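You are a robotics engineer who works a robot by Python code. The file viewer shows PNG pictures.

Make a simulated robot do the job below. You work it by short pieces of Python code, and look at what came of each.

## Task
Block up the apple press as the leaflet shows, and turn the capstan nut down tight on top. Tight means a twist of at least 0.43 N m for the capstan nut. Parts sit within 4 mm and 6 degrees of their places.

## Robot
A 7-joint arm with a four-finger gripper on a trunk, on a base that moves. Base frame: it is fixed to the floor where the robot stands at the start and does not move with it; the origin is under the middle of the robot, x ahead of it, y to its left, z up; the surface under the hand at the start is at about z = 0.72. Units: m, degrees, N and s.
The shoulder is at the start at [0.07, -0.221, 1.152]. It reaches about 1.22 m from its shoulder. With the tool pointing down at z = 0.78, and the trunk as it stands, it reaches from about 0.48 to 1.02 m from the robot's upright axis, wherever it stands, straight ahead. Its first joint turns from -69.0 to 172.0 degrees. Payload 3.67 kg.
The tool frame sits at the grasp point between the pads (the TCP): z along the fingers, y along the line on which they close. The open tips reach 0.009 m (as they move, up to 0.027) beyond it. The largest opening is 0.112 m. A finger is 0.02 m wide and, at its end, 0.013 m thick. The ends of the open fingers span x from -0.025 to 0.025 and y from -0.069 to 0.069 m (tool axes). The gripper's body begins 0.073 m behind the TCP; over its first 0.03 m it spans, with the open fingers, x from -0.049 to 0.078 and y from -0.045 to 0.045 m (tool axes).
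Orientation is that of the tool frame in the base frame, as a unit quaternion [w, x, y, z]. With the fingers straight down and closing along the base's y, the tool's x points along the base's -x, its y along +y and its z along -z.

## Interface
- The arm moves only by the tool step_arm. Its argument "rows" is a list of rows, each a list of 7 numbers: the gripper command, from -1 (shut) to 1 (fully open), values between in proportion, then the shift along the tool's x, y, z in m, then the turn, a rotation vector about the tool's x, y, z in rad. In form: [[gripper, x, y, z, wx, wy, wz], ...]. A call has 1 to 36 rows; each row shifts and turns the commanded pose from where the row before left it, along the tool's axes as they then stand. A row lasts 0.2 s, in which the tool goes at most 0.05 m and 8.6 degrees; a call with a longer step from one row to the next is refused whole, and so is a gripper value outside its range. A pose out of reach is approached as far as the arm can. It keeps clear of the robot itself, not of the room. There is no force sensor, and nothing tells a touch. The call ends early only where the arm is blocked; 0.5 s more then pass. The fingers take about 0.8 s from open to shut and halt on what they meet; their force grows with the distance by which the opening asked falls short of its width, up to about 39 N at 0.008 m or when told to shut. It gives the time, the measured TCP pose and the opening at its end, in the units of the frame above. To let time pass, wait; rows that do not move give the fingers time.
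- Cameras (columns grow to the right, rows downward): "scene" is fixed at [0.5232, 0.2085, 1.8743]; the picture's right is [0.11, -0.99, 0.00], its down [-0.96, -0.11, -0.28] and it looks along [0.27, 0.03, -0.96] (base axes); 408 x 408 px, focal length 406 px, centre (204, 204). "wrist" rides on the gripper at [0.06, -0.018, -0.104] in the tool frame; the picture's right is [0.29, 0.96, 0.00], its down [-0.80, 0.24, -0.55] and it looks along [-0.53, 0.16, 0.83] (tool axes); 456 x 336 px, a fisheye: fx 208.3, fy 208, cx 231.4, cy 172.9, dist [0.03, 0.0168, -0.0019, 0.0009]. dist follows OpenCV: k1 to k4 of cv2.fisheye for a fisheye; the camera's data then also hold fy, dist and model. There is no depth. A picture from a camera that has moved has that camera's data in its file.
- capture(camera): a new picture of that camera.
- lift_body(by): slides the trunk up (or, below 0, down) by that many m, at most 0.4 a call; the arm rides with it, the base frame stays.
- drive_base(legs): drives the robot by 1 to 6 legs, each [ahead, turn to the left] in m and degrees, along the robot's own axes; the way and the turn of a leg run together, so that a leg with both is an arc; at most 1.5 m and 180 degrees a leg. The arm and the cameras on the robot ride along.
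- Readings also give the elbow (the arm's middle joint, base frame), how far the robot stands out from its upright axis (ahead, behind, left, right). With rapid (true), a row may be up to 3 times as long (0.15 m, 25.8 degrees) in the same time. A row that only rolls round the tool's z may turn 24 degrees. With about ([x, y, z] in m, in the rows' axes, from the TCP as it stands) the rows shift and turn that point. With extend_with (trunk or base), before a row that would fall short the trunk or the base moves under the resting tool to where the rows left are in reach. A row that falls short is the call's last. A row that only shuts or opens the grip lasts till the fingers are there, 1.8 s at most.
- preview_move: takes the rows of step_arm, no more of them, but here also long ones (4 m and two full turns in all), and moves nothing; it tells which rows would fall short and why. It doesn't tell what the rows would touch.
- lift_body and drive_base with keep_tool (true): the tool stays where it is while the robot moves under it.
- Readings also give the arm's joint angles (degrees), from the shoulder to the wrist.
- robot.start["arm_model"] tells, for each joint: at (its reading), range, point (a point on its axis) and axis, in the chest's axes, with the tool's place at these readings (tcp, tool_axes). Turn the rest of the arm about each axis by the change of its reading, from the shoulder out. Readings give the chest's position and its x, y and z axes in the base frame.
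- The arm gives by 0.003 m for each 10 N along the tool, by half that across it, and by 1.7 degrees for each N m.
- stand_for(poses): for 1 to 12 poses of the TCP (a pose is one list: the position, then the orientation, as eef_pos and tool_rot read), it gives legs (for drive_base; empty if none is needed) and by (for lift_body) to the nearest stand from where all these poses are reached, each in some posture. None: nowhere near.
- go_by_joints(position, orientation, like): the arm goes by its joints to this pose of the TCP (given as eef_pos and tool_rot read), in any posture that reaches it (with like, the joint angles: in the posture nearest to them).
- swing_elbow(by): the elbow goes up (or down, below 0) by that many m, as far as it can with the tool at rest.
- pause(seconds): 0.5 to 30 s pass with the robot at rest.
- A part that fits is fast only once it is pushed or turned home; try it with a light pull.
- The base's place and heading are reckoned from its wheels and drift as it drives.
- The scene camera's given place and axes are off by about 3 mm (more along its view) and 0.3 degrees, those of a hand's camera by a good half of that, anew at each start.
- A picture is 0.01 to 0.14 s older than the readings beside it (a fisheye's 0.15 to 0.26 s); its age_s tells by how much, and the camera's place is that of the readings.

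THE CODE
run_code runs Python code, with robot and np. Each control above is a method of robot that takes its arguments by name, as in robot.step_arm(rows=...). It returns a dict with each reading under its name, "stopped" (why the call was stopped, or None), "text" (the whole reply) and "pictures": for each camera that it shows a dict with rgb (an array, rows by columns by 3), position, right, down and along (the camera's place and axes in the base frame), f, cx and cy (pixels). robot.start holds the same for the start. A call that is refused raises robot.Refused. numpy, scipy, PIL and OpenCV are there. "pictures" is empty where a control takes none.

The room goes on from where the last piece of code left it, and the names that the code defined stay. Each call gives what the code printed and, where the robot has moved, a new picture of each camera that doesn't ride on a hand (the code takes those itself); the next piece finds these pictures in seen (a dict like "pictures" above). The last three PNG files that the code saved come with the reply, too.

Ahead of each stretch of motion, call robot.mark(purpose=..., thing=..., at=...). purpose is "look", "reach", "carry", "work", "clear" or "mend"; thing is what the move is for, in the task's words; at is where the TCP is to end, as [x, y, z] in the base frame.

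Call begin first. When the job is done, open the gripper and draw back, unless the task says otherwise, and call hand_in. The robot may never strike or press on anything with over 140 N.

Request:
begin()

```text
The code runs in /workdir/runs/start0.
time_s: 0.0
eef_pos: [0.6348, 0.0122, 1.1455]
tool_rot: [0.0, 0.0, 1.0, 0.0]
finger_gap: 0.1118
joint angles: [160.1, -3.0, 24.8, 107.9, -7.1, -52.9, 28.6]
elbow: [0.2761, -0.1766, 1.6281]
trunk travel left (down, up): [-0.6, 0.24]
robot x, y, heading: [-0.0036, 0.0034, -0.1]
stands out: [0.704, 0.28, 0.3, 0.3]
chest position: [-0.0004, 0.0004, 1.1525]
chest axes: [[1.0, 0.0, -0.0001], [0.0, 1.0, 0.0002], [0.0001, -0.0002, 1.0]]
at 0 s; pictures: scene
```

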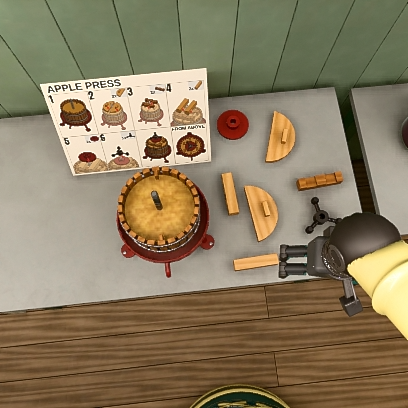

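```python
from PIL import Image
import cv2, json
print({k:v for k,v in robot.start.items() if k not in('pictures',)})
s=robot.start['pictures']['scene']
print({k:v for k,v in s.items() if k!='rgb'})
Image.fromarray(s['rgb']).resize((1224,1224),Image.LANCZOS).save('scene.png')
Image.fromarray(s['rgb'][60:185,35:220]).resize((1480,1000),Image.BICUBIC).save('leaf.png')
w=robot.capture(camera='wrist')
print(w['text'])
p=w['pictures']['wrist']
print({k:v for k,v in p.items() if k!='rgb'})
Image.fromarray(p['rgb']).resize((1368,1008),Image.LANCZOS).save('wrist.png')
```

```text
{'stopped': None, 'text': 'time_s: 0.0\neef_pos: [0.6348, 0.0122, 1.1455]\ntool_rot: [0.0, 0.0, 1.0, 0.0]\nfinger_gap: 0.1118\njoint angles: [160.1, -3.0, 24.8, 107.9, -7.1, -52.9, 28.6]\nelbow: [0.2761, -0.1766, 1.6281]\ntrunk travel left (down, up): [-0.6, 0.24]\nrobot x, y, heading: [-0.0036, 0.0034, -0.1]\nstands out: [0.704, 0.28, 0.3, 0.3]\nchest position: [-0.0004, 0.0004, 1.1525]\nchest axes: [[1.0, 0.0, -0.0001], [0.0, 1.0, 0.0002], [0.0001, -0.0002, 1.0]]', 'time_s': 0.0, 'eef_pos': [0.6348, 0.0122, 1.1455], 'tool_rot': [0.0, 0.0, 1.0, 0.0], 'finger_gap': 0.1118, 'joint angles': [160.1, -3.0, 24.8, 107.9, -7.1, -52.9, 28.6], 'elbow': [0.2761, -0.1766, 1.6281], 'trunk travel left (down, up)': [-0.6, 0.24], 'robot x, y, heading': [-0.0036, 0.0034, -0.1], 'stands out': [0.704, 0.28, 0.3, 0.3], 'chest position': [-0.0004, 0.0004, 1.1525], 'chest axes': [[1.0, 0.0, -0.0001], [0.0, 1.0, 0.0002], [0.0001, -0.0002, 1.0]], 'arm_model': {'at': [160.05, -2.96, 24.78, 107.95, -7.12, -52.88, 28.61], 'range': [[-66.0, 170.0], [-23.0, 147.0], [-147.0, 147.0], [2.0, 144.0], [-164.0, 164.0], [-115.0, 115.0], [-172.0, 172.0]], 'point': [[0.0698, -0.136, 0.0001], [0.0698, -0.2213, 0.0001], [0.123, -0.2132, 0.1466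], [0.2779, -0.179, 0.4762], [0.4068, -0.1138, 0.4125], [0.6352, 0.0109, 0.2156], [0.6352, 0.0109, 0.1606]], 'axis': [[0.0, -1.0, 0.0002], [0.9401, -0.0001, -0.341], [0.3406, 0.0518, 0.9388], [-0.41, 0.9067, 0.0987], [0.7, 0.3822, -0.6033], [0.4793, -0.8776, 0.0002], [0.0003, -0.0001, -1.0]], 'slides': [False, False, False, False, False, False, False], 'tcp': [0.6353, 0.0109, -0.0059], 'tool_axes': [[-1.0, -0.0006, -0.0003], [-0.0006, 1.0, -0.0001], [0.0003, -0.0001, -1.0]]}}
{'position': array([0.5232, 0.2085, 1.8743]), 'right': array([ 0.11  , -0.9939,  0.    ]), 'down': array([-0.9554, -0.1058, -0.2757]), 'along': array([ 0.274 ,  0.0303, -0.9613]), 'f': 406.4, 'cx': 204.0, 'cy': 204.0, 'age_s': 0.022}
taken
{'position': array([ 0.5756, -0.0072,  1.2498]), 'right': array([-0.2875,  0.9577,  0.    ]), 'down': array([0.798 , 0.2395, 0.5531]), 'along': array([ 0.5297,  0.1589, -0.8332]), 'f': 208.3, 'cx': 231.4, 'cy': 172.9, 'fy': 208.0, 'dist': array([ 0.03  ,  0.0168, -0.0019,  0.0009]), 'model': 'fisheye', 'age_s': 0.236}
at 0 s; pictures: scene.png, leaf.png, wrist.png
```

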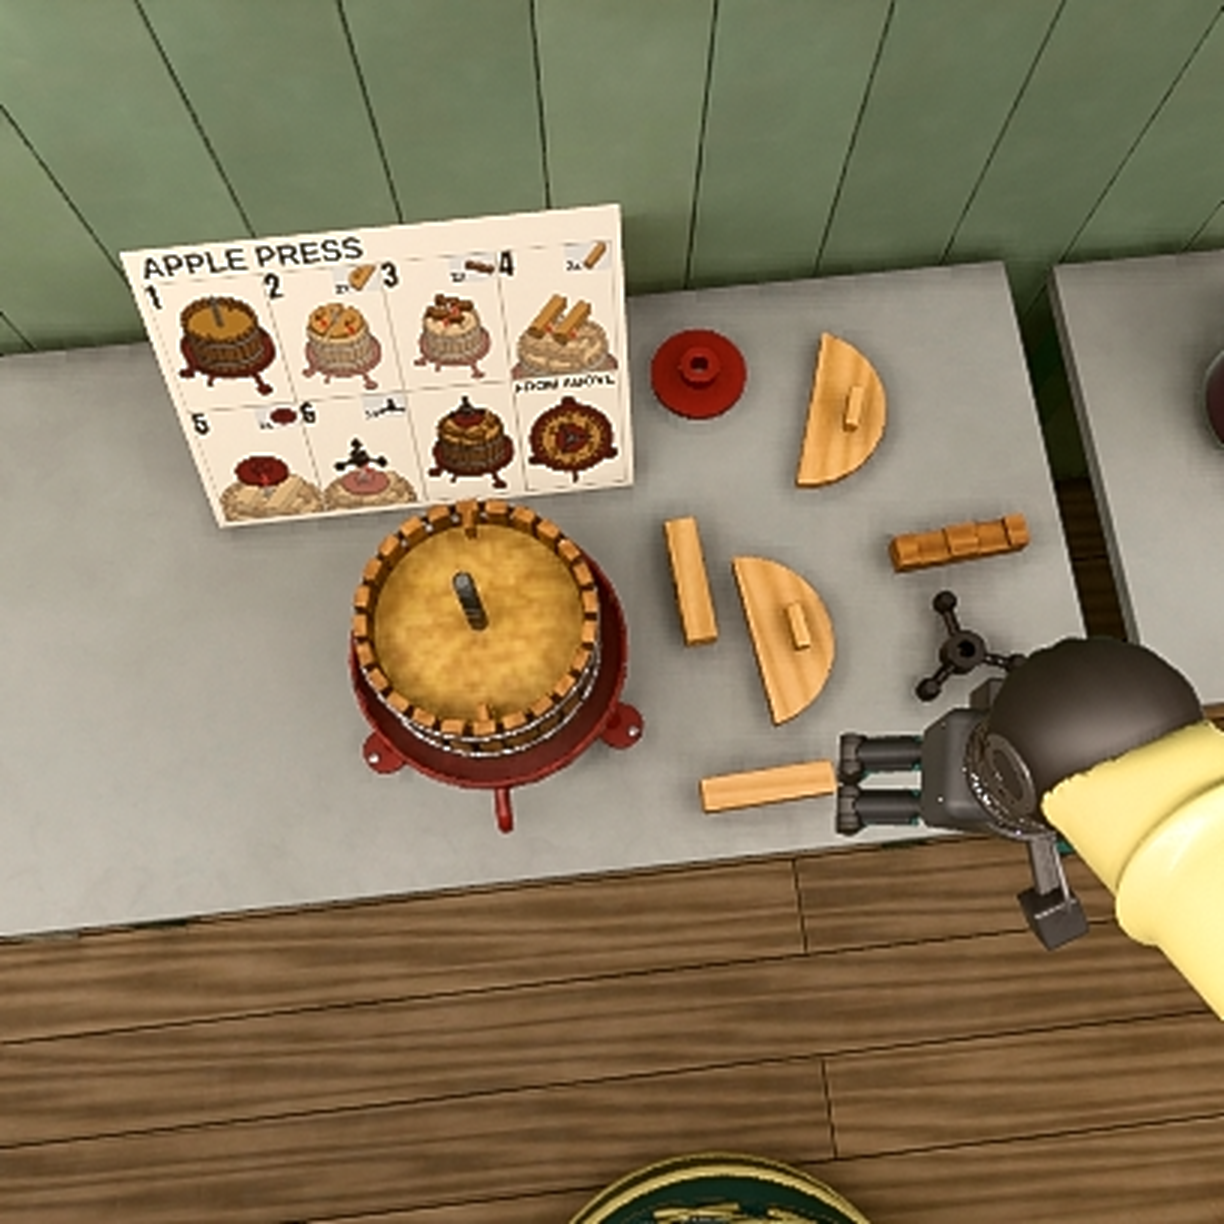

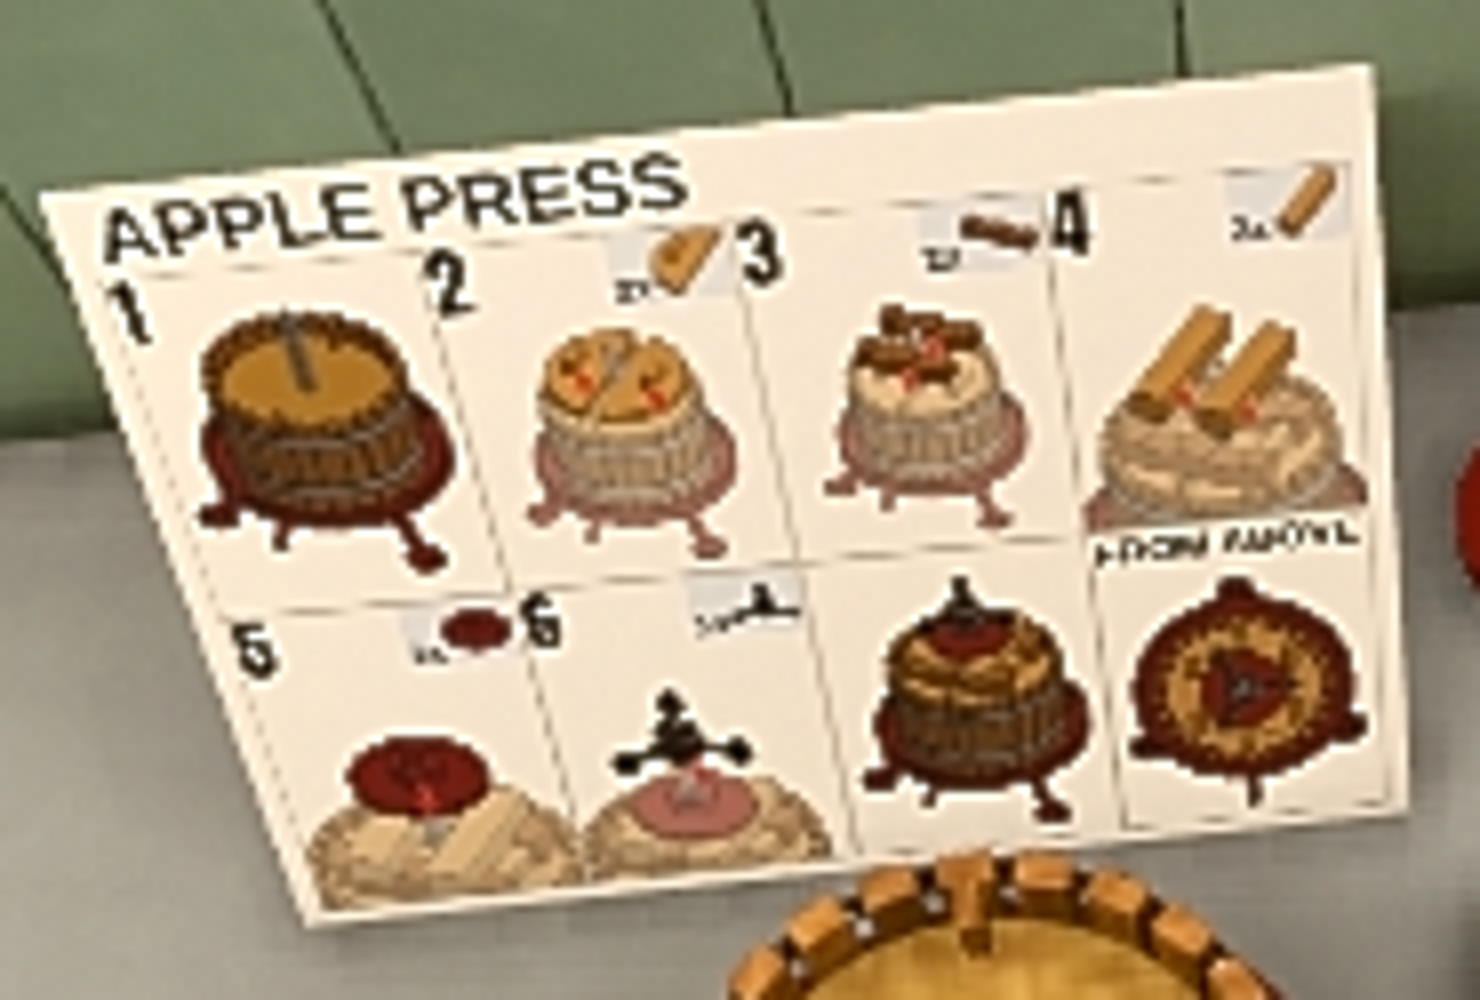

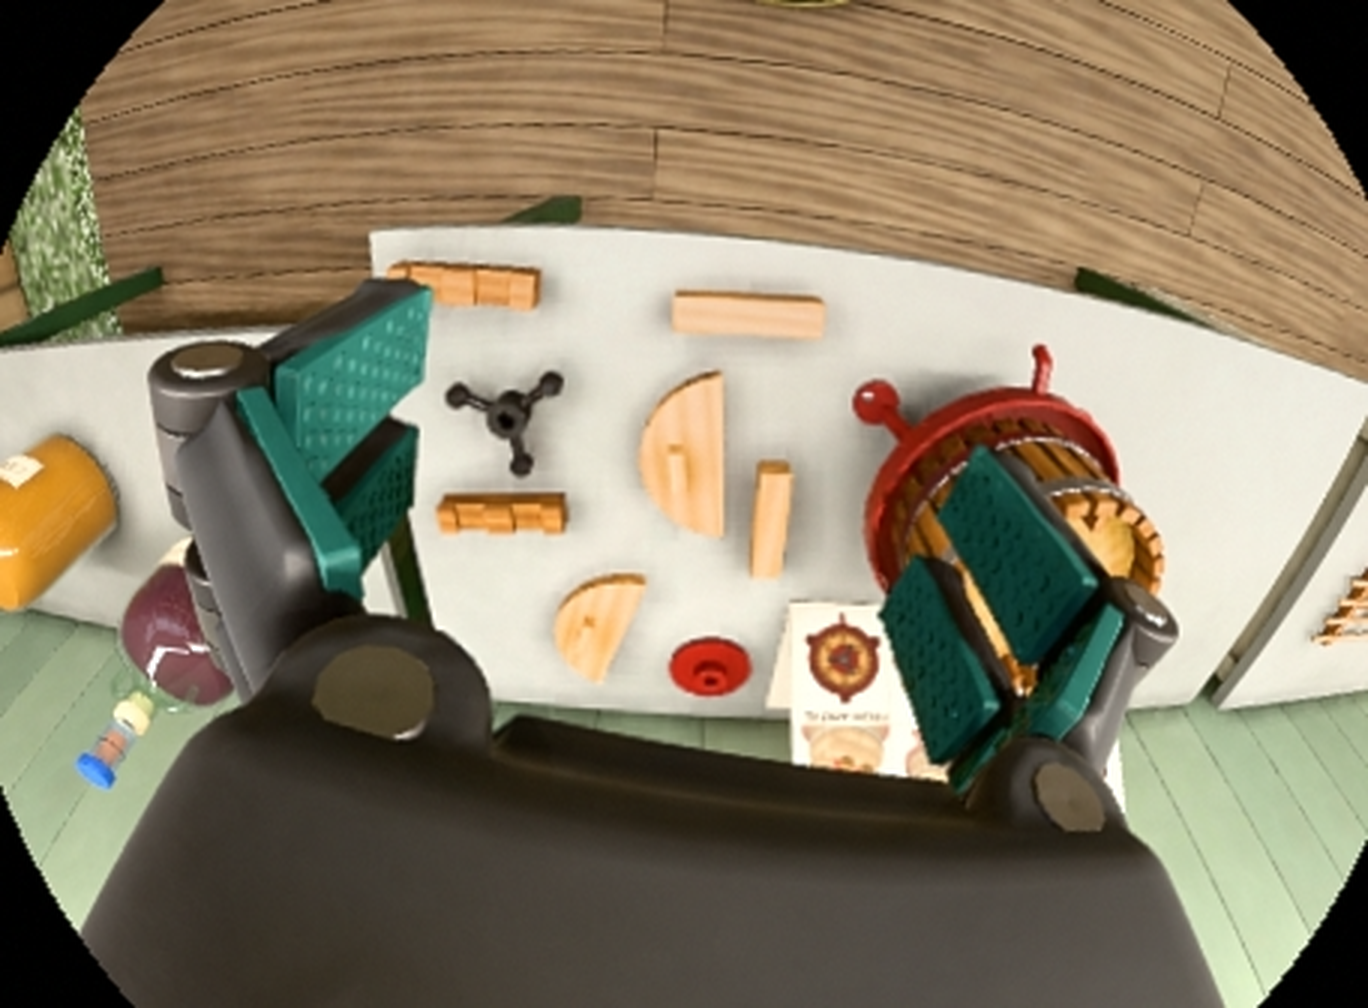

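```python
from scipy.spatial.transform import Rotation as Rot
from scipy.optimize import least_squares
def ray(c,u,v):
    if c.get('model')=='fisheye':
        x=(u-c['cx'])/c['f']; y=(v-c['cy'])/c['fy']; td=np.hypot(x,y); k=c['dist']; t=td
        for _ in range(20):
            t=td/(1+k[0]*t**2+k[1]*t**4+k[2]*t**6+k[3]*t**8)
        s=np.sin(t)/td if td>1e-9 else 1
        d=np.array([x*s,y*s,np.cos(t)])
    else:
        d=np.array([(u-c['cx'])/c['f'],(v-c['cy'])/c['f'],1.])
    d=d[0]*np.array(c['right'])+d[1]*np.array(c['down'])+d[2]*np.array(c['along'])
    return d/np.linalg.norm(d)
def proj(c,P):
    P=np.atleast_2d(P)-np.array(c['position'])
    x=P@c['right'];y=P@c['down'];z=P@c['along']
    if c.get('model')=='fisheye':
        r=np.hypot(x,y)+1e-12; t=np.arctan2(r,z);k=c['dist']
        td=t*(1+k[0]*t**2+k[1]*t**4+k[2]*t**6+k[3]*t**8)
        return np.stack([c['cx']+c['f']*td*x/r,c['cy']+c['fy']*td*y/r],1)
    return np.stack([c['cx']+c['f']*x/z,c['cy']+c['f']*y/z],1)
def onz(c,u,v,z):
    d=ray(c,u,v);p=np.array(c['position']);return p+d*(z-p[2])/d[2]
def tri(obs):
    A=np.zeros((3,3));b=np.zeros(3)
    for c,u,v in obs:
        d=ray(c,u,v);M=np.eye(3)-np.outer(d,d);A+=M;b+=M@c['position']
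    P=np.linalg.solve(A,b)
    return P,[np.round(proj(c,P)[0]-[u,v],1) for c,u,v in obs]
def crop(c,x0,y0,x1,y1,k,name,grid=10,pts=None,lines=None):
    im=cv2.resize(c['rgb'][y0:y1,x0:x1],None,fx=k,fy=k,interpolation=cv2.INTER_CUBIC).copy()
    f=lambda u,v:(int(round((u-x0+.5)*k-.5)),int(round((v-y0+.5)*k-.5)))
    if grid:
        for u in range((x0//grid+1)*grid,x1,grid):
            a=f(u,y0);cv2.line(im,(a[0],0),(a[0],8),(0,0,255),1);cv2.putText(im,str(u),(a[0]-12,20),0,.4,(0,0,255),1)
        for v in range((y0//grid+1)*grid,y1,grid):
            a=f(x0,v);cv2.line(im,(0,a[1]),(8,a[1]),(0,0,255),1);cv2.putText(im,str(v),(10,a[1]+4),0,.4,(0,0,255),1)
        for u in range((x0//grid+1)*grid,x1,grid):
            for v in range((y0//grid+1)*grid,y1,grid):
                cv2.circle(im,f(u,v),1,(0,0,255),-1)
    if pts is not None:
        for q in proj(c,np.array(pts)): cv2.circle(im,f(*q),2,(0,255,0),-1)
    if lines is not None:
        for L in lines:
            q=np.array([f(*a) for a in proj(c,np.array(L))],np.int32);cv2.polylines(im,[q],False,(0,255,255),1,cv2.LINE_AA)
    Image.fromarray(im).save(name)
S0=s;W0=p
crop(S0,105,155,225,285,9,'a.png')
crop(S0,205,100,355,285,7,'b.png')
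crop(W0,115,70,295,245,7,'c.png')
np.set_printoptions(precision=4,suppress=True)
```

```text
at 0 s; pictures: a.png, b.png, c.png
```

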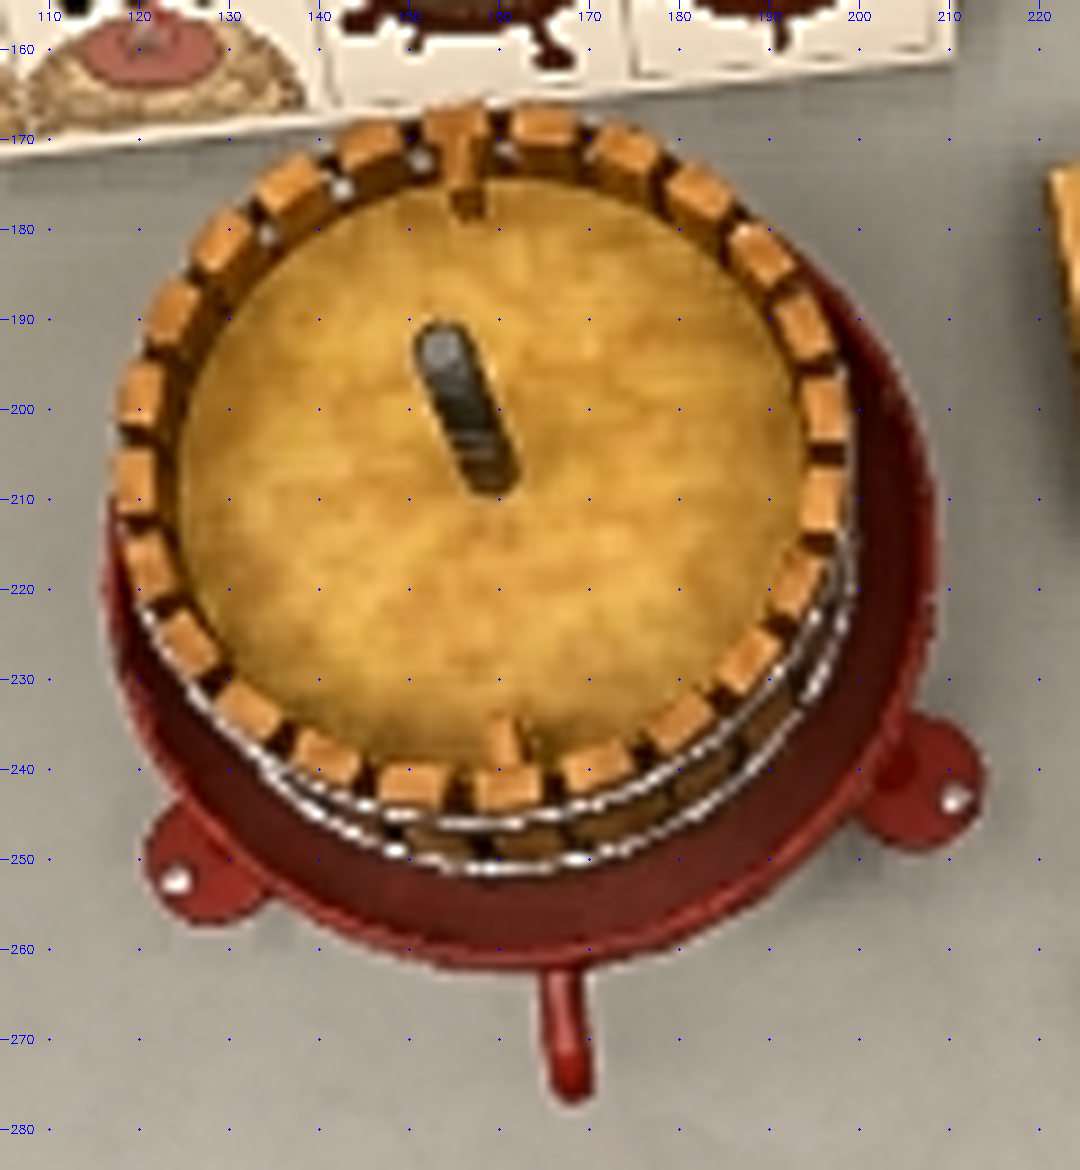

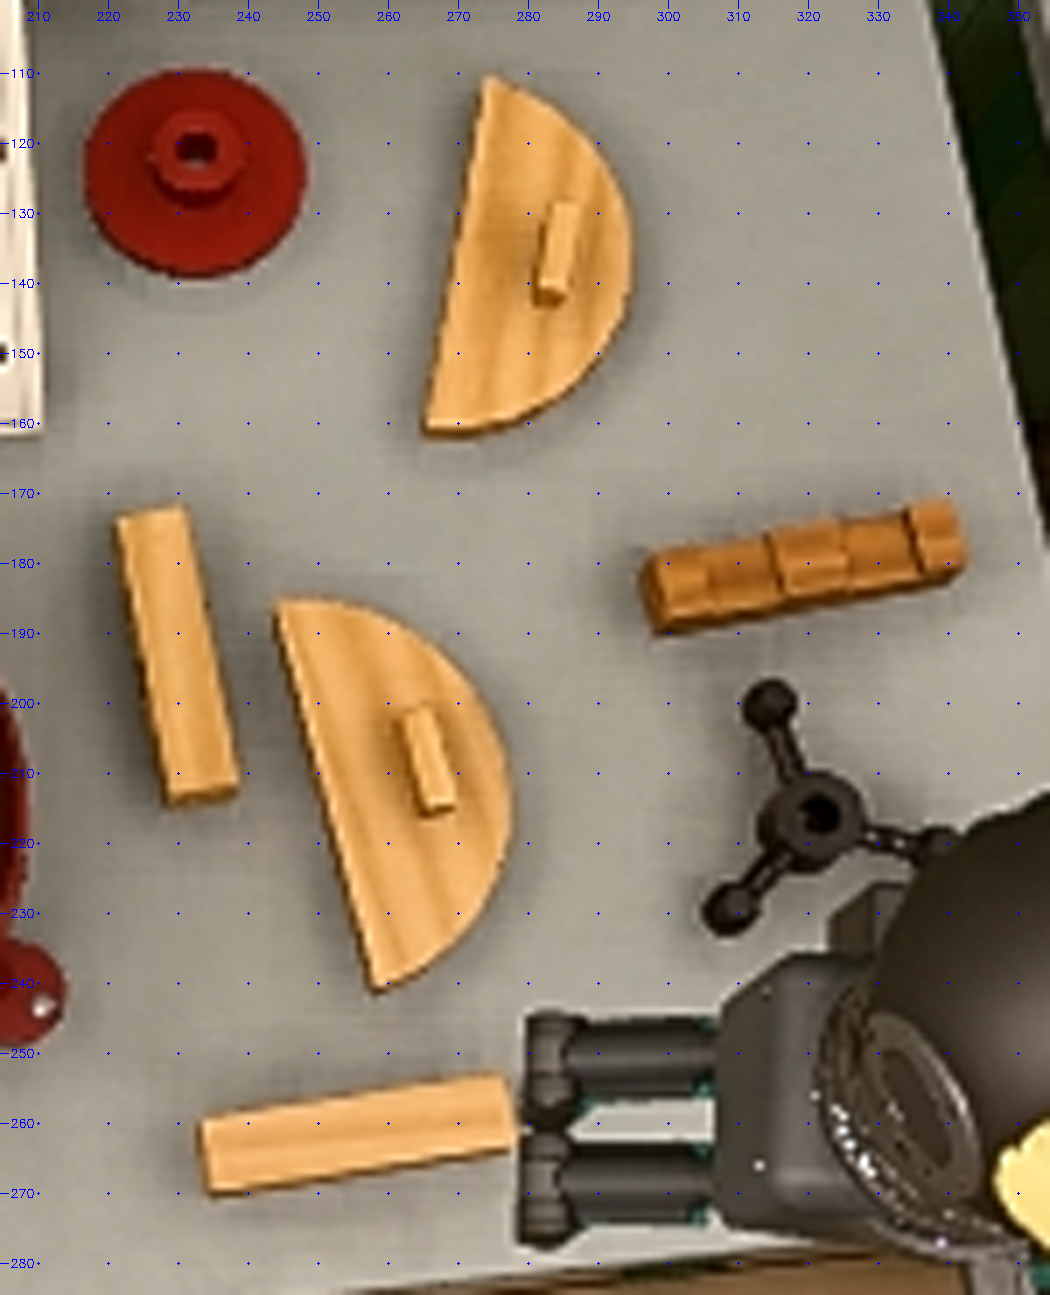

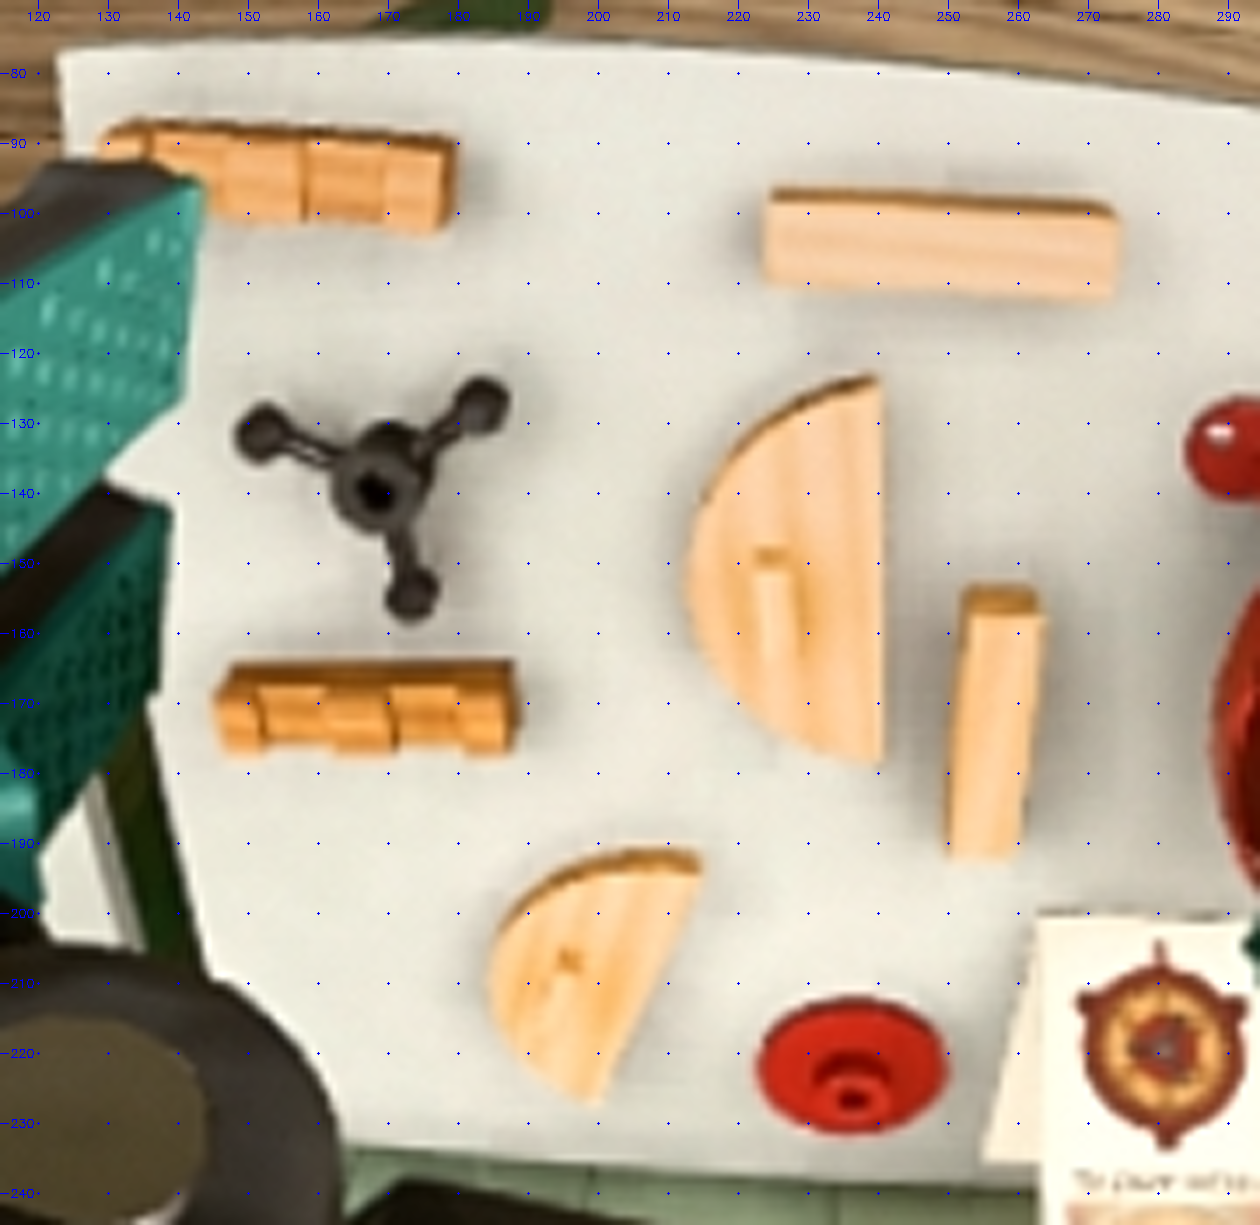

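```python
C={'P1 near+y':((234.6,270),(274.5,101)),'P1 near-y':((277.8,263.7),(223.8,98.8)),'P1 far+y':((233.2,259.7),(273.7,112.5)),'P1 far-y':((276.2,253),(223.5,110)),
'A far':((244,185.5),(240.8,178.5)),'A near':((258.3,240.5),(240.5,124.5)),'B far':((274,110.5),(199.5,227.5)),'B near':((265.5,160.5),(214.8,194)),
'plate':((232.7,120.7),(236.3,226.5)),'nut':((321.5,216),(168.3,139.5)),
'P2 far+y':((221.2,173.5),(259.8,192)),'P2 far-y':((230.8,172),(250,191.8)),'P2 near-y':((238.6,211),(252,157.3)),'P2 near+y':((228.7,212.8),(263.7,157.3)),
'Ahandle near':((267,214.3),(224.7,151)),'Bhandle near':((283,141),(195.5,208.5)),
'ball1':((314.5,200),(173.3,154.5)),'ball2':((308.8,229.5),(183.3,127.5)),'bolt':((210.7,243.4),(288.8,131.3))}
for k,(a,b) in C.items():
    print(k,*tri([(S0,*a),(W0,*b)]))
crop(W0,280,100,400,260,8,'a.png')
# rectified leaflet
src=np.float32([[40,83.5],[206.5,68],[211,161.5],[73,175.5]]);dst=np.float32([[0,0],[1600,0],[1600,1000],[0,1000]])
M=cv2.getPerspectiveTransform(src,dst)
Image.fromarray(cv2.warpPerspective(S0['rgb'],M,(1600,1000),flags=cv2.INTER_LANCZOS4)).save('b.png')
```

```text
P1 near+y [0.6684 0.1376 0.7151] [array([-0.1,  0.5]), array([-0.2,  0.4])]
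P1 near-y [0.7065 0.0116 0.6882] [array([ 0.3, -0.5]), array([ 0.3, -0.5])]
P1 far+y [0.6963 0.1446 0.7236] [array([-0.1,  0.3]), array([-0.2,  0.2])]
P1 far-y [0.7358 0.0193 0.6953] [array([ 0.2, -0.4]), array([ 0.3, -0.4])]
A far [0.9262 0.1305 0.7142] [array([ 0.5, -0.4]), array([ 0.5, -0.4])]
A near [0.7644 0.0753 0.6976] [array([-0.2,  0.3]), array([-0.3,  0.2])]
B far [1.1861 0.0537 0.7185] [array([ 1.6, -0.6]), array([ 1.3, -0.4])]
B near [1.018  0.0697 0.7052] [array([ 0.8, -0.4]), array([ 0.7, -0.3])]
plate [1.1331 0.1826 0.7236] [array([ 1. , -0.6]), array([ 0.8, -0.4])]
nut [ 0.8589 -0.1092  0.7078] [array([ 1.6, -0.4]), array([ 1.6, -0.3])]
P2 far+y [0.952  0.2029 0.7261] [array([ 0.3, -0.3]), array([ 0.3, -0.3])]
P2 far-y [0.9621 0.1739 0.7223] [array([ 0.6, -0.5]), array([ 0.6, -0.4])]
P2 near-y [0.8469 0.1397 0.7083] [array([ 0.4, -0.4]), array([ 0.4, -0.4])]
P2 near+y [0.8342 0.1698 0.7167] [array([-0. ,  0.1]), array([-0.1,  0. ])]
Ahandle near [0.8437 0.0557 0.7194] [array([ 0.7, -0.6]), array([ 0.8, -0.6])]
Bhandle near [1.0782 0.0208 0.7309] [array([ 1.8, -0.7]), array([ 1.6, -0.5])]
ball1 [ 0.9083 -0.0881  0.7015] [array([ 1.4, -0.4]), array([ 1.4, -0.3])]
ball2 [ 0.8188 -0.0765  0.6884] [array([ 1. , -0.5]), array([ 1.1, -0.4])]
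bolt [0.7392 0.2131 0.7037] [array([-0.1,  0.3]), array([-0.2,  0.3])]
at 0 s; pictures: a.png, b.png
```

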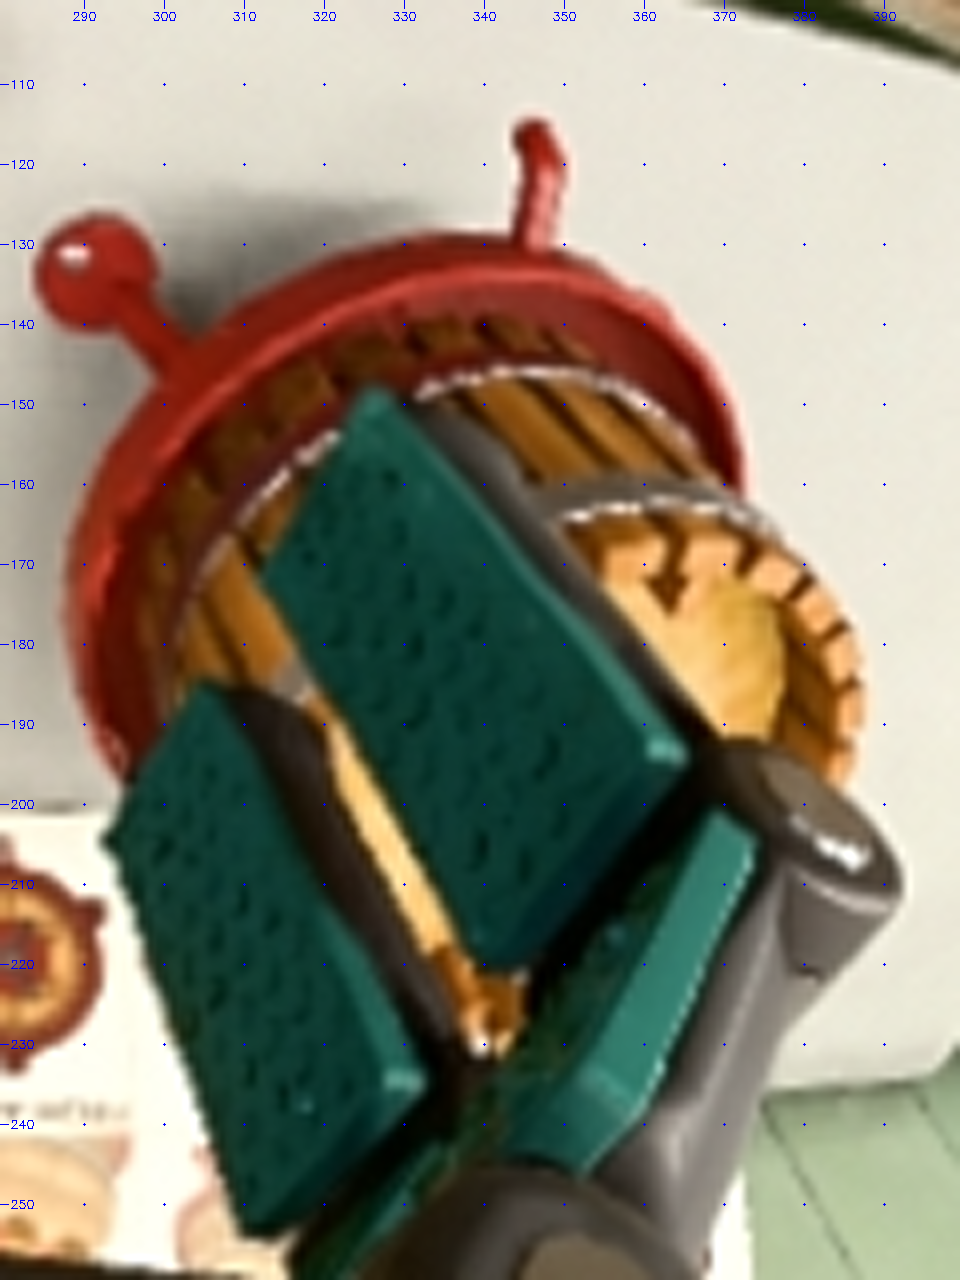

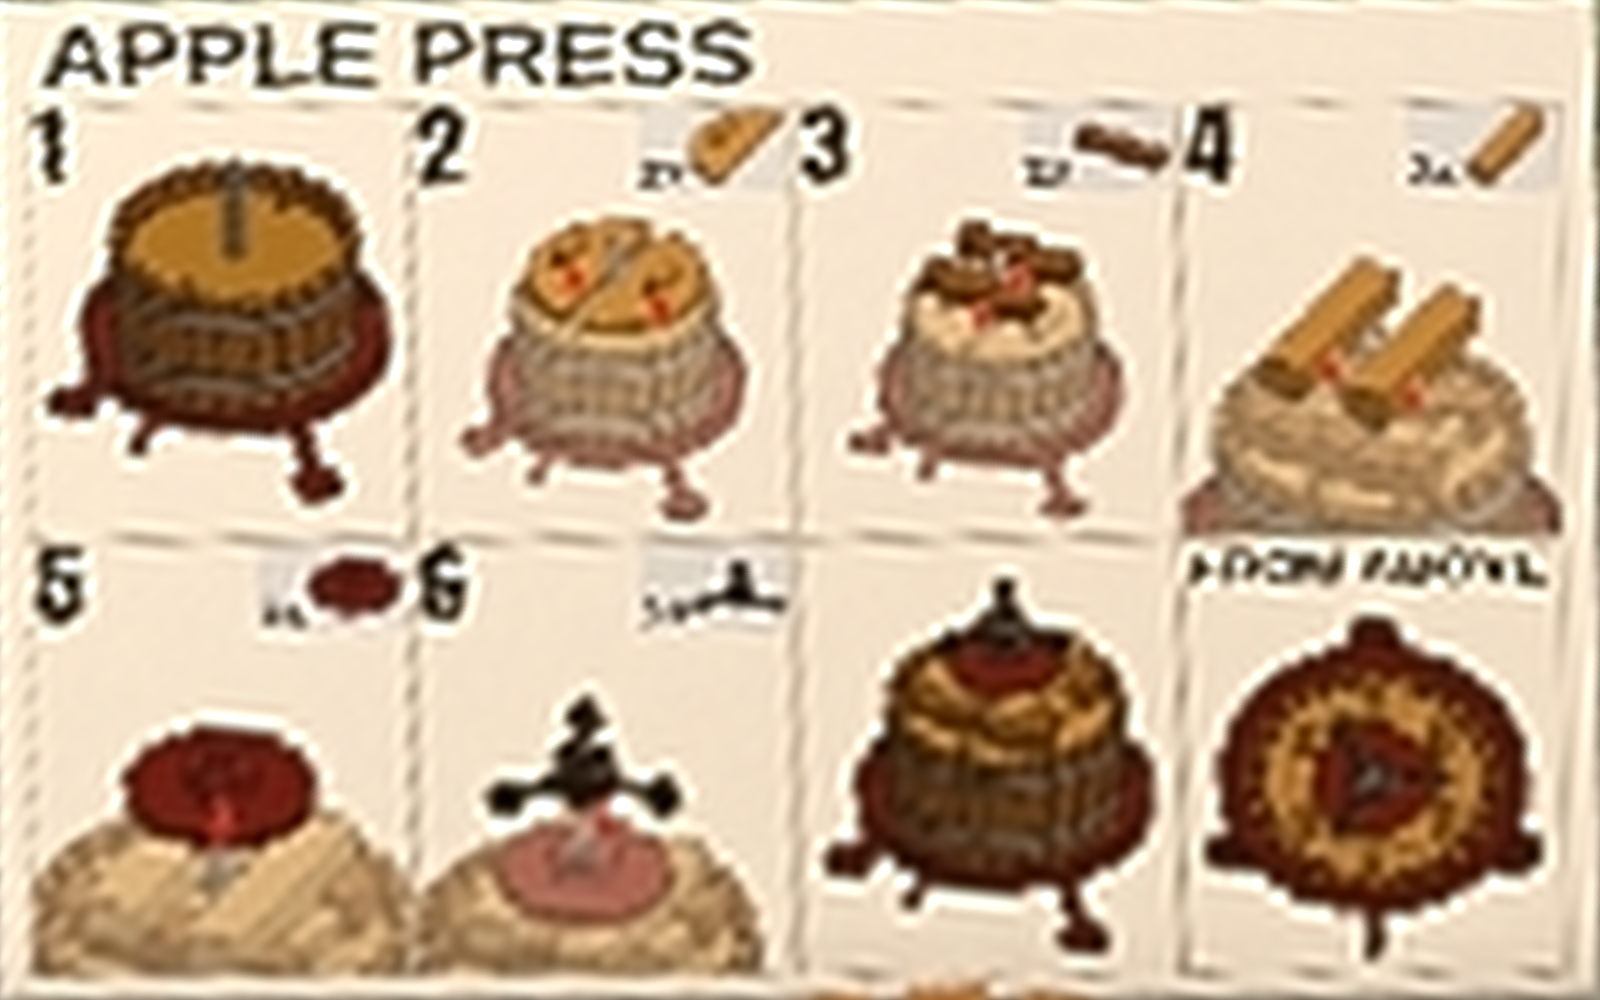

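```python
for k,(a,b) in C.items():
    z=0.74 if k[0]=='P' or 'handle' in k else 0.73
    print(k,onz(S0,*a,z),onz(W0,*b,z))
for nm,uv in dict(e1=(0,312),e2=(408,272),e3=(335,87),e4=(0,119),leaf1=(73,175.5),leaf2=(211,161.5)).items(): print(nm,onz(S0,*uv,0.72))
print('N2',onz(W0,178,96,0.745),onz(W0,130,94,0.745))
print('N1',onz(S0,298,182,0.745),onz(S0,341.5,175,0.745))
# press: near rib seen by both
print(tri([(S0,161,242,),(W0,358.5,171)]))
for z in (0.85,0.88,0.9,0.92,0.95,1.0):
    print(z,'rim',onz(S0,158,205,z),'pulp',onz(S0,159,206.3,z),'top',onz(S0,153.5,193.3,z), 'ribs',onz(S0,155.3,168.5,z),onz(S0,161,242,z))
print('feet',onz(S0,206,241.5,0.724),onz(S0,128,249.5,0.724))
def Q(yaw):
    r=Rot.from_euler('z',yaw,degrees=True)*Rot.from_quat([0,1,0,0]); q=r.as_quat(); return [float(q[3]),*map(float,q[:3])]
poses=[[0.85,0.06,0.745]+Q(8),[1.08,0.02,0.745]+Q(-17),[1.12,0.18,0.745]+Q(0),[0.81,0.38,0.9]+Q(180),[0.81,0.34,1.08]+Q(0),[0.66,-0.11,0.735]+Q(90),[0.68,0.08,0.735]+Q(90),[0.84,-0.1,0.75]+Q(0),[1.12,0.18,0.95]+Q(0)]
print(robot.stand_for(poses=poses))
```

```text
P1 near+y [0.6665 0.1389 0.74  ] [0.6629 0.1309 0.74  ]
P1 near-y [0.6971 0.0209 0.74  ] [0.6958 0.0094 0.74  ]
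P1 far+y [0.6946 0.1454 0.74  ] [0.6919 0.14   0.74  ]
P1 far-y [0.7266 0.0271 0.74  ] [0.724  0.0166 0.74  ]
A far [0.9192 0.1329 0.73  ] [0.9175 0.1253 0.73  ]
A near [0.7586 0.0785 0.73  ] [0.7525 0.0709 0.73  ]
B far [1.1767 0.06   0.73  ] [1.1765 0.0481 0.73  ]
B near [1.0057 0.0749 0.73  ] [0.9999 0.0641 0.73  ]
plate [1.1272 0.1855 0.73  ] [1.1294 0.1779 0.73  ]
nut [ 0.8509 -0.0986  0.73  ] [ 0.8493 -0.1093  0.73  ]
P2 far+y [0.9457 0.2039 0.74  ] [0.9433 0.1967 0.74  ]
P2 far-y [0.9536 0.176  0.74  ] [0.9513 0.1665 0.74  ]
P2 near-y [0.8366 0.1426 0.74  ] [0.8326 0.1303 0.74  ]
P2 near+y [0.8281 0.1705 0.74  ] [0.8228 0.1621 0.74  ]
Ahandle near [0.8358 0.0604 0.74  ] [0.8355 0.0515 0.74  ]
Bhandle near [1.0708 0.0276 0.74  ] [1.0732 0.0153 0.74  ]
ball1 [ 0.8972 -0.0767  0.73  ] [ 0.8931 -0.0879  0.73  ]
ball2 [ 0.8067 -0.0635  0.73  ] [ 0.8027 -0.074   0.73  ]
bolt [0.7354 0.2127 0.73  ] [0.7303 0.2027 0.73  ]
e1 [0.484  0.7676 0.72  ]
e2 [ 0.7172 -0.3487  0.72  ]
e3 [ 1.2882 -0.1313  0.72  ]
e4 [1.0579 0.9128 0.72  ]
leaf1 [0.8976 0.6473 0.72  ]
leaf2 [0.9884 0.2385 0.72  ]
N2 [ 0.7168 -0.1018  0.745 ] [ 0.7387 -0.2292  0.745 ]
N1 [ 0.9422 -0.0228  0.745 ] [ 0.9782 -0.1494  0.745 ]
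(array([0.7013, 0.3303, 0.9033]), [array([ 1.2, -3.1]), array([ 2.1, -2.8])])
0.85 rim [0.7992 0.3603 0.85  ] pulp [0.796  0.3572 0.85  ] top [0.8297 0.3766 0.85  ] ribs [0.8995 0.3819 0.85  ] [0.7028 0.3388 0.85  ]
0.88 rim [0.7911 0.3558 0.88  ] pulp [0.788  0.3528 0.88  ] top [0.8207 0.3717 0.88  ] ribs [0.8884 0.3768 0.88  ] [0.6975 0.335  0.88  ]
0.9 rim [0.7857 0.3529 0.9   ] pulp [0.7827 0.3499 0.9   ] top [0.8147 0.3684 0.9   ] ribs [0.8811 0.3734 0.9   ] [0.694  0.3324 0.9   ]
0.92 rim [0.7803 0.3499 0.92  ] pulp [0.7773 0.347  0.92  ] top [0.8088 0.3651 0.92  ] ribs [0.8738 0.37   0.92  ] [0.6905 0.3299 0.92  ]
0.95 rim [0.7722 0.3455 0.95  ] pulp [0.7693 0.3427 0.95  ] top [0.7998 0.3602 0.95  ] ribs [0.8627 0.365  0.95  ] [0.6852 0.3261 0.95  ]
1.0 rim [0.7588 0.338  1.    ] pulp [0.756  0.3354 1.    ] top [0.7848 0.352  1.    ] ribs [0.8444 0.3565 1.    ] [0.6765 0.3197 1.    ]
feet [0.7405 0.2267 0.724 ] [0.693  0.4454 0.724 ]
{'stopped': None, 'text': 'legs: [[0.0, 45.0], [0.3182, 0.0], [0.0, -30.0]]\nby: 0.0', 'legs': [[0.0, 45.0], [0.3182, 0.0], [0.0, -30.0]], 'by': 0.0, 'pictures': {}}
at 0 s; pictures: scene
```

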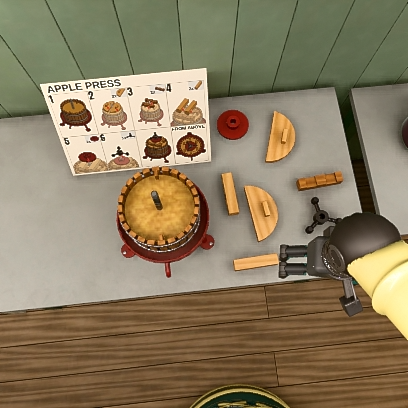

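```python
AM=robot.start['arm_model'];q0=np.array(AM['at']);lim=np.array(AM['range'])
def fk(q):
    R=np.eye(3);t=np.zeros(3);pts=[]
    for i in range(7):
        a=np.array(AM['axis'][i]);pnt=np.array(AM['point'][i]);Ri=Rot.from_rotvec(a/np.linalg.norm(a)*np.radians(q[i]-q0[i])).as_matrix()
        pts.append(R@pnt+t)
        t=R@(pnt-Ri@pnt)+t;R=R@Ri
    return R@np.array(AM['tcp'])+t,R@np.array(AM['tool_axes']).T,pts
def Rt(yaw): return (Rot.from_euler('z',yaw,degrees=True)*Rot.from_quat([0,1,0,0])).as_matrix()
def ik(P,R,base,qi=q0,cz=1.1525):
    Rb=Rot.from_euler('z',base[2],degrees=True).as_matrix();Pc=Rb.T@(np.array(P)-[base[0],base[1],cz]);Rc=Rb.T@R
    def f(q):
        p,r,_=fk(q);return np.r_[(p-Pc)*1000,Rot.from_matrix(Rc.T@r).as_rotvec()*300,(q-qi)[:6]*0.002]
    l=lim.copy();l[6]=[-400,400]
    o=least_squares(f,np.clip(qi,l[:,0]+1,l[:,1]-1),bounds=(l[:,0],l[:,1]));return o.x,np.linalg.norm(o.fun[:6])
T={'A':([0.855,0.055,0.745],18),'B':([1.09,0.02,0.745],-5),'plate':([1.127,0.18,0.745],12),'plateup':([1.1,0.2,1.05],12),'press':([0.785,0.353,0.9],12),'pressup':([0.785,0.353,1.08],12),'N2':([0.728,-0.165,0.735],100),'P1':([0.695,0.075,0.735],100),'nut':([0.85,-0.105,0.75],0)}
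for base in [(0.158,0.021,15),(0.178,0.024,15),(0.15,0.026,20)]:
    print(base)
    for k,(P,y) in T.items():
        q,e=ik(P,Rt(y),base);print(' ',k,np.round(q),round(e,1))
```

```text
(0.158, 0.021, 15)
  A [125.  -3.   6. 109. -12. -16.  14.] 0.0
  B [112.   6.   6.  72. -13. -40.  27.] 0.0
  plate [103.  -3.  11.  51. -13. -53.  17.] 0.0
  plateup [125.  -3.  14.  59. -11. -67.  18.] 0.0
  press [136. -19.  26.  95.  -9. -38.  41.] 0.0
  pressup [148. -14.  30.  93.  -6. -53.  39.] 0.0
  N2 [128.  11.  -9. 130.  -6.   3. -92.] 0.0
  P1 [128. -13.  10. 126.  -7.  -1. -61.] 0.0
  nut [127.   8.  -3. 115. -10. -12.  17.] 0.0
(0.178, 0.024, 15)
  A [125.  -4.   6. 111. -11. -14.  14.] 0.0
  B [113.   6.   6.  76. -13. -38.  27.] 0.0
  plate [105.  -3.  11.  57. -13. -49.  18.] 0.0
  plateup [128.  -3.  14.  64. -10. -65.  19.] 0.0
  press [137. -19.  27.  98.  -9. -37.  43.] 0.0
  pressup [150. -14.  31.  95.  -6. -52.  40.] 0.0
  N2 [128.  11.  -9. 133.  -6.   6. -93.] 0.0
  P1 [128. -14.  10. 128.  -7.   1. -61.] 0.0
  nut [128.   8.  -4. 118. -10. -10.  16.] 0.0
(0.15, 0.026, 20)
  A [125.   2.   2. 111. -11. -15.  13.] 0.0
  B [113.  12.   4.  75. -13. -39.  26.] 0.0
  plate [104.   3.  10.  55. -13. -50.  16.] 0.0
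  plateup [127.   2.  11.  63. -11. -66.  18.] 0.0
  press [136. -14.  22.  98. -10. -36.  42.] 0.0
  pressup [148. -10.  26.  96.  -7. -52.  40.] 0.0
  N2 [129.  16. -13. 131.  -6.   4. -95.] 0.0
  P1 [128.  -8.   6. 128.  -7.   1. -63.] 0.0
  nut [128.  13.  -8. 116. -10. -11.  15.] 0.0
at 0 s; pictures: none, as the robot has not moved
```

```python
robot.mark(purpose='reach',thing='half board',at=[0.855,0.055,0.75])
r=robot.drive_base(legs=[[0.17,20]])
print(r['text'])
PICS={}
def cap(n):
    w=robot.capture(camera='wrist')['pictures']['wrist'];PICS[n]=w;w['tcp']=np.array(cur['eef_pos']);w['q']=np.array(cur['tool_rot']);return w
cur=r
W1=cap('W1')
Image.fromarray(W1['rgb']).resize((1368,1008),Image.LANCZOS).save('wrist.png')
```

```text
time_s: 1.5
eef_pos: [0.7617, 0.2509, 1.1474]
tool_rot: [0.001, -0.17, 0.985, 0.0]
finger_gap: 0.1118
joint angles: [160.1, -2.9, 24.7, 107.9, -7.1, -53.0, 28.6]
elbow: [0.4894, -0.0476, 1.6268]
trunk travel left (down, up): [-0.6, 0.24]
robot x, y, heading: [0.1665, 0.0306, 19.6]
stands out: [0.702, 0.28, 0.3, 0.3]
chest position: [0.1665, 0.0279, 1.152]
chest axes: [[0.9421, 0.3353, 0.0013], [-0.3353, 0.9421, 0.0008], [-0.0009, -0.0012, 1.0]]
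at 2 s; pictures: scene, wrist.png
```

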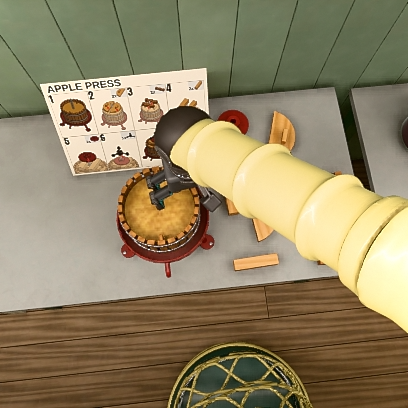

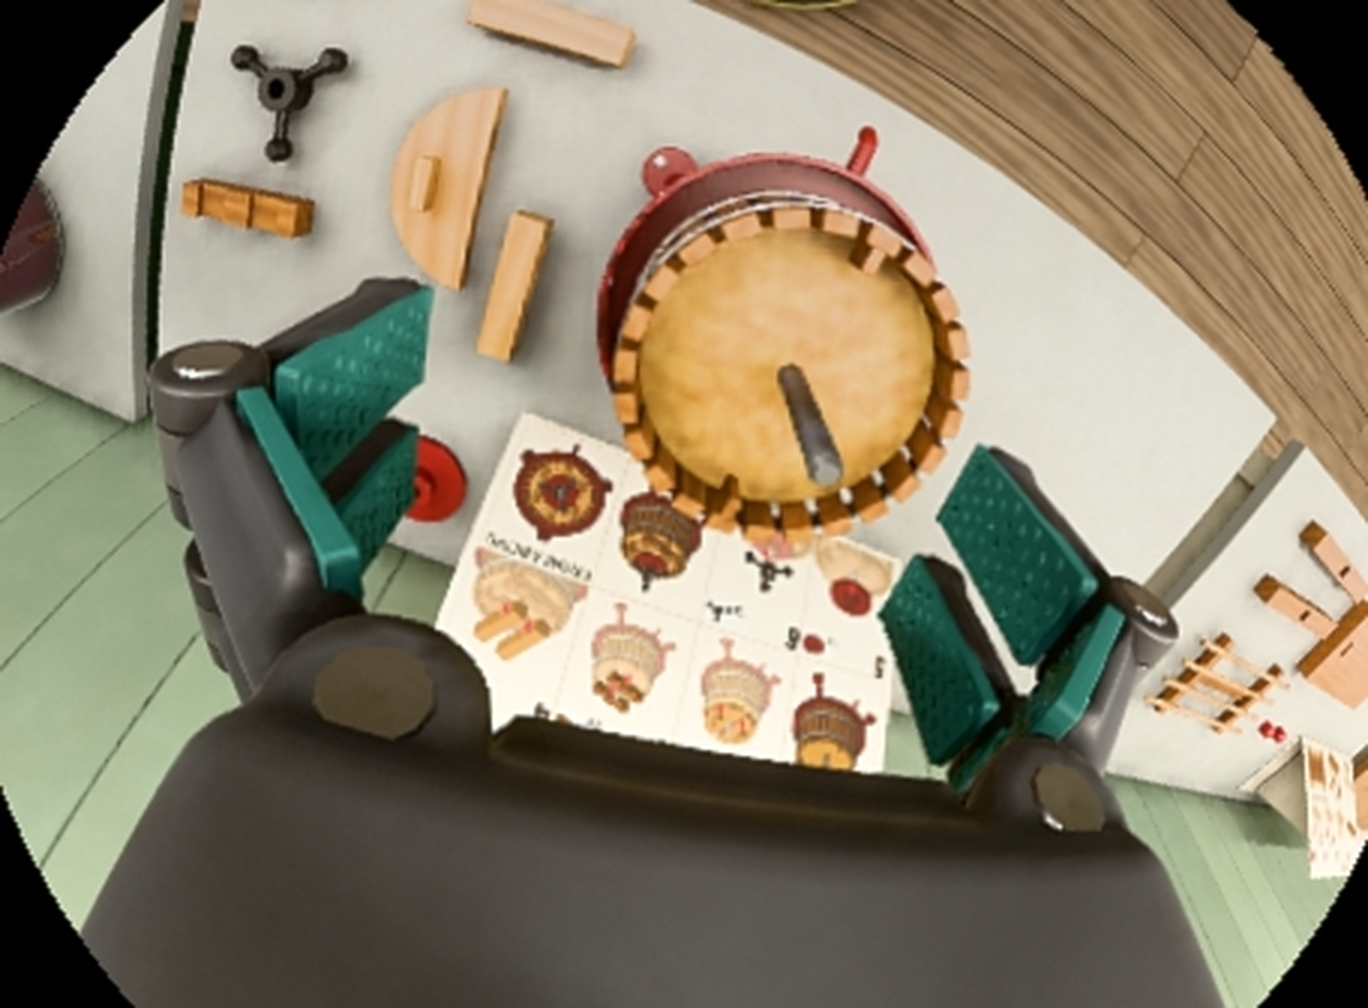

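```python
crop(W1,195,35,330,190,8,'a.png')
crop(W1,50,0,220,130,8,'b.png')
im=W1['rgb'][130:262,140:305][::-1,::-1]
Image.fromarray(np.ascontiguousarray(im)).resize((165*9,132*9),Image.LANCZOS).save('c.png')
```

```text
at 2 s; pictures: a.png, b.png, c.png
```

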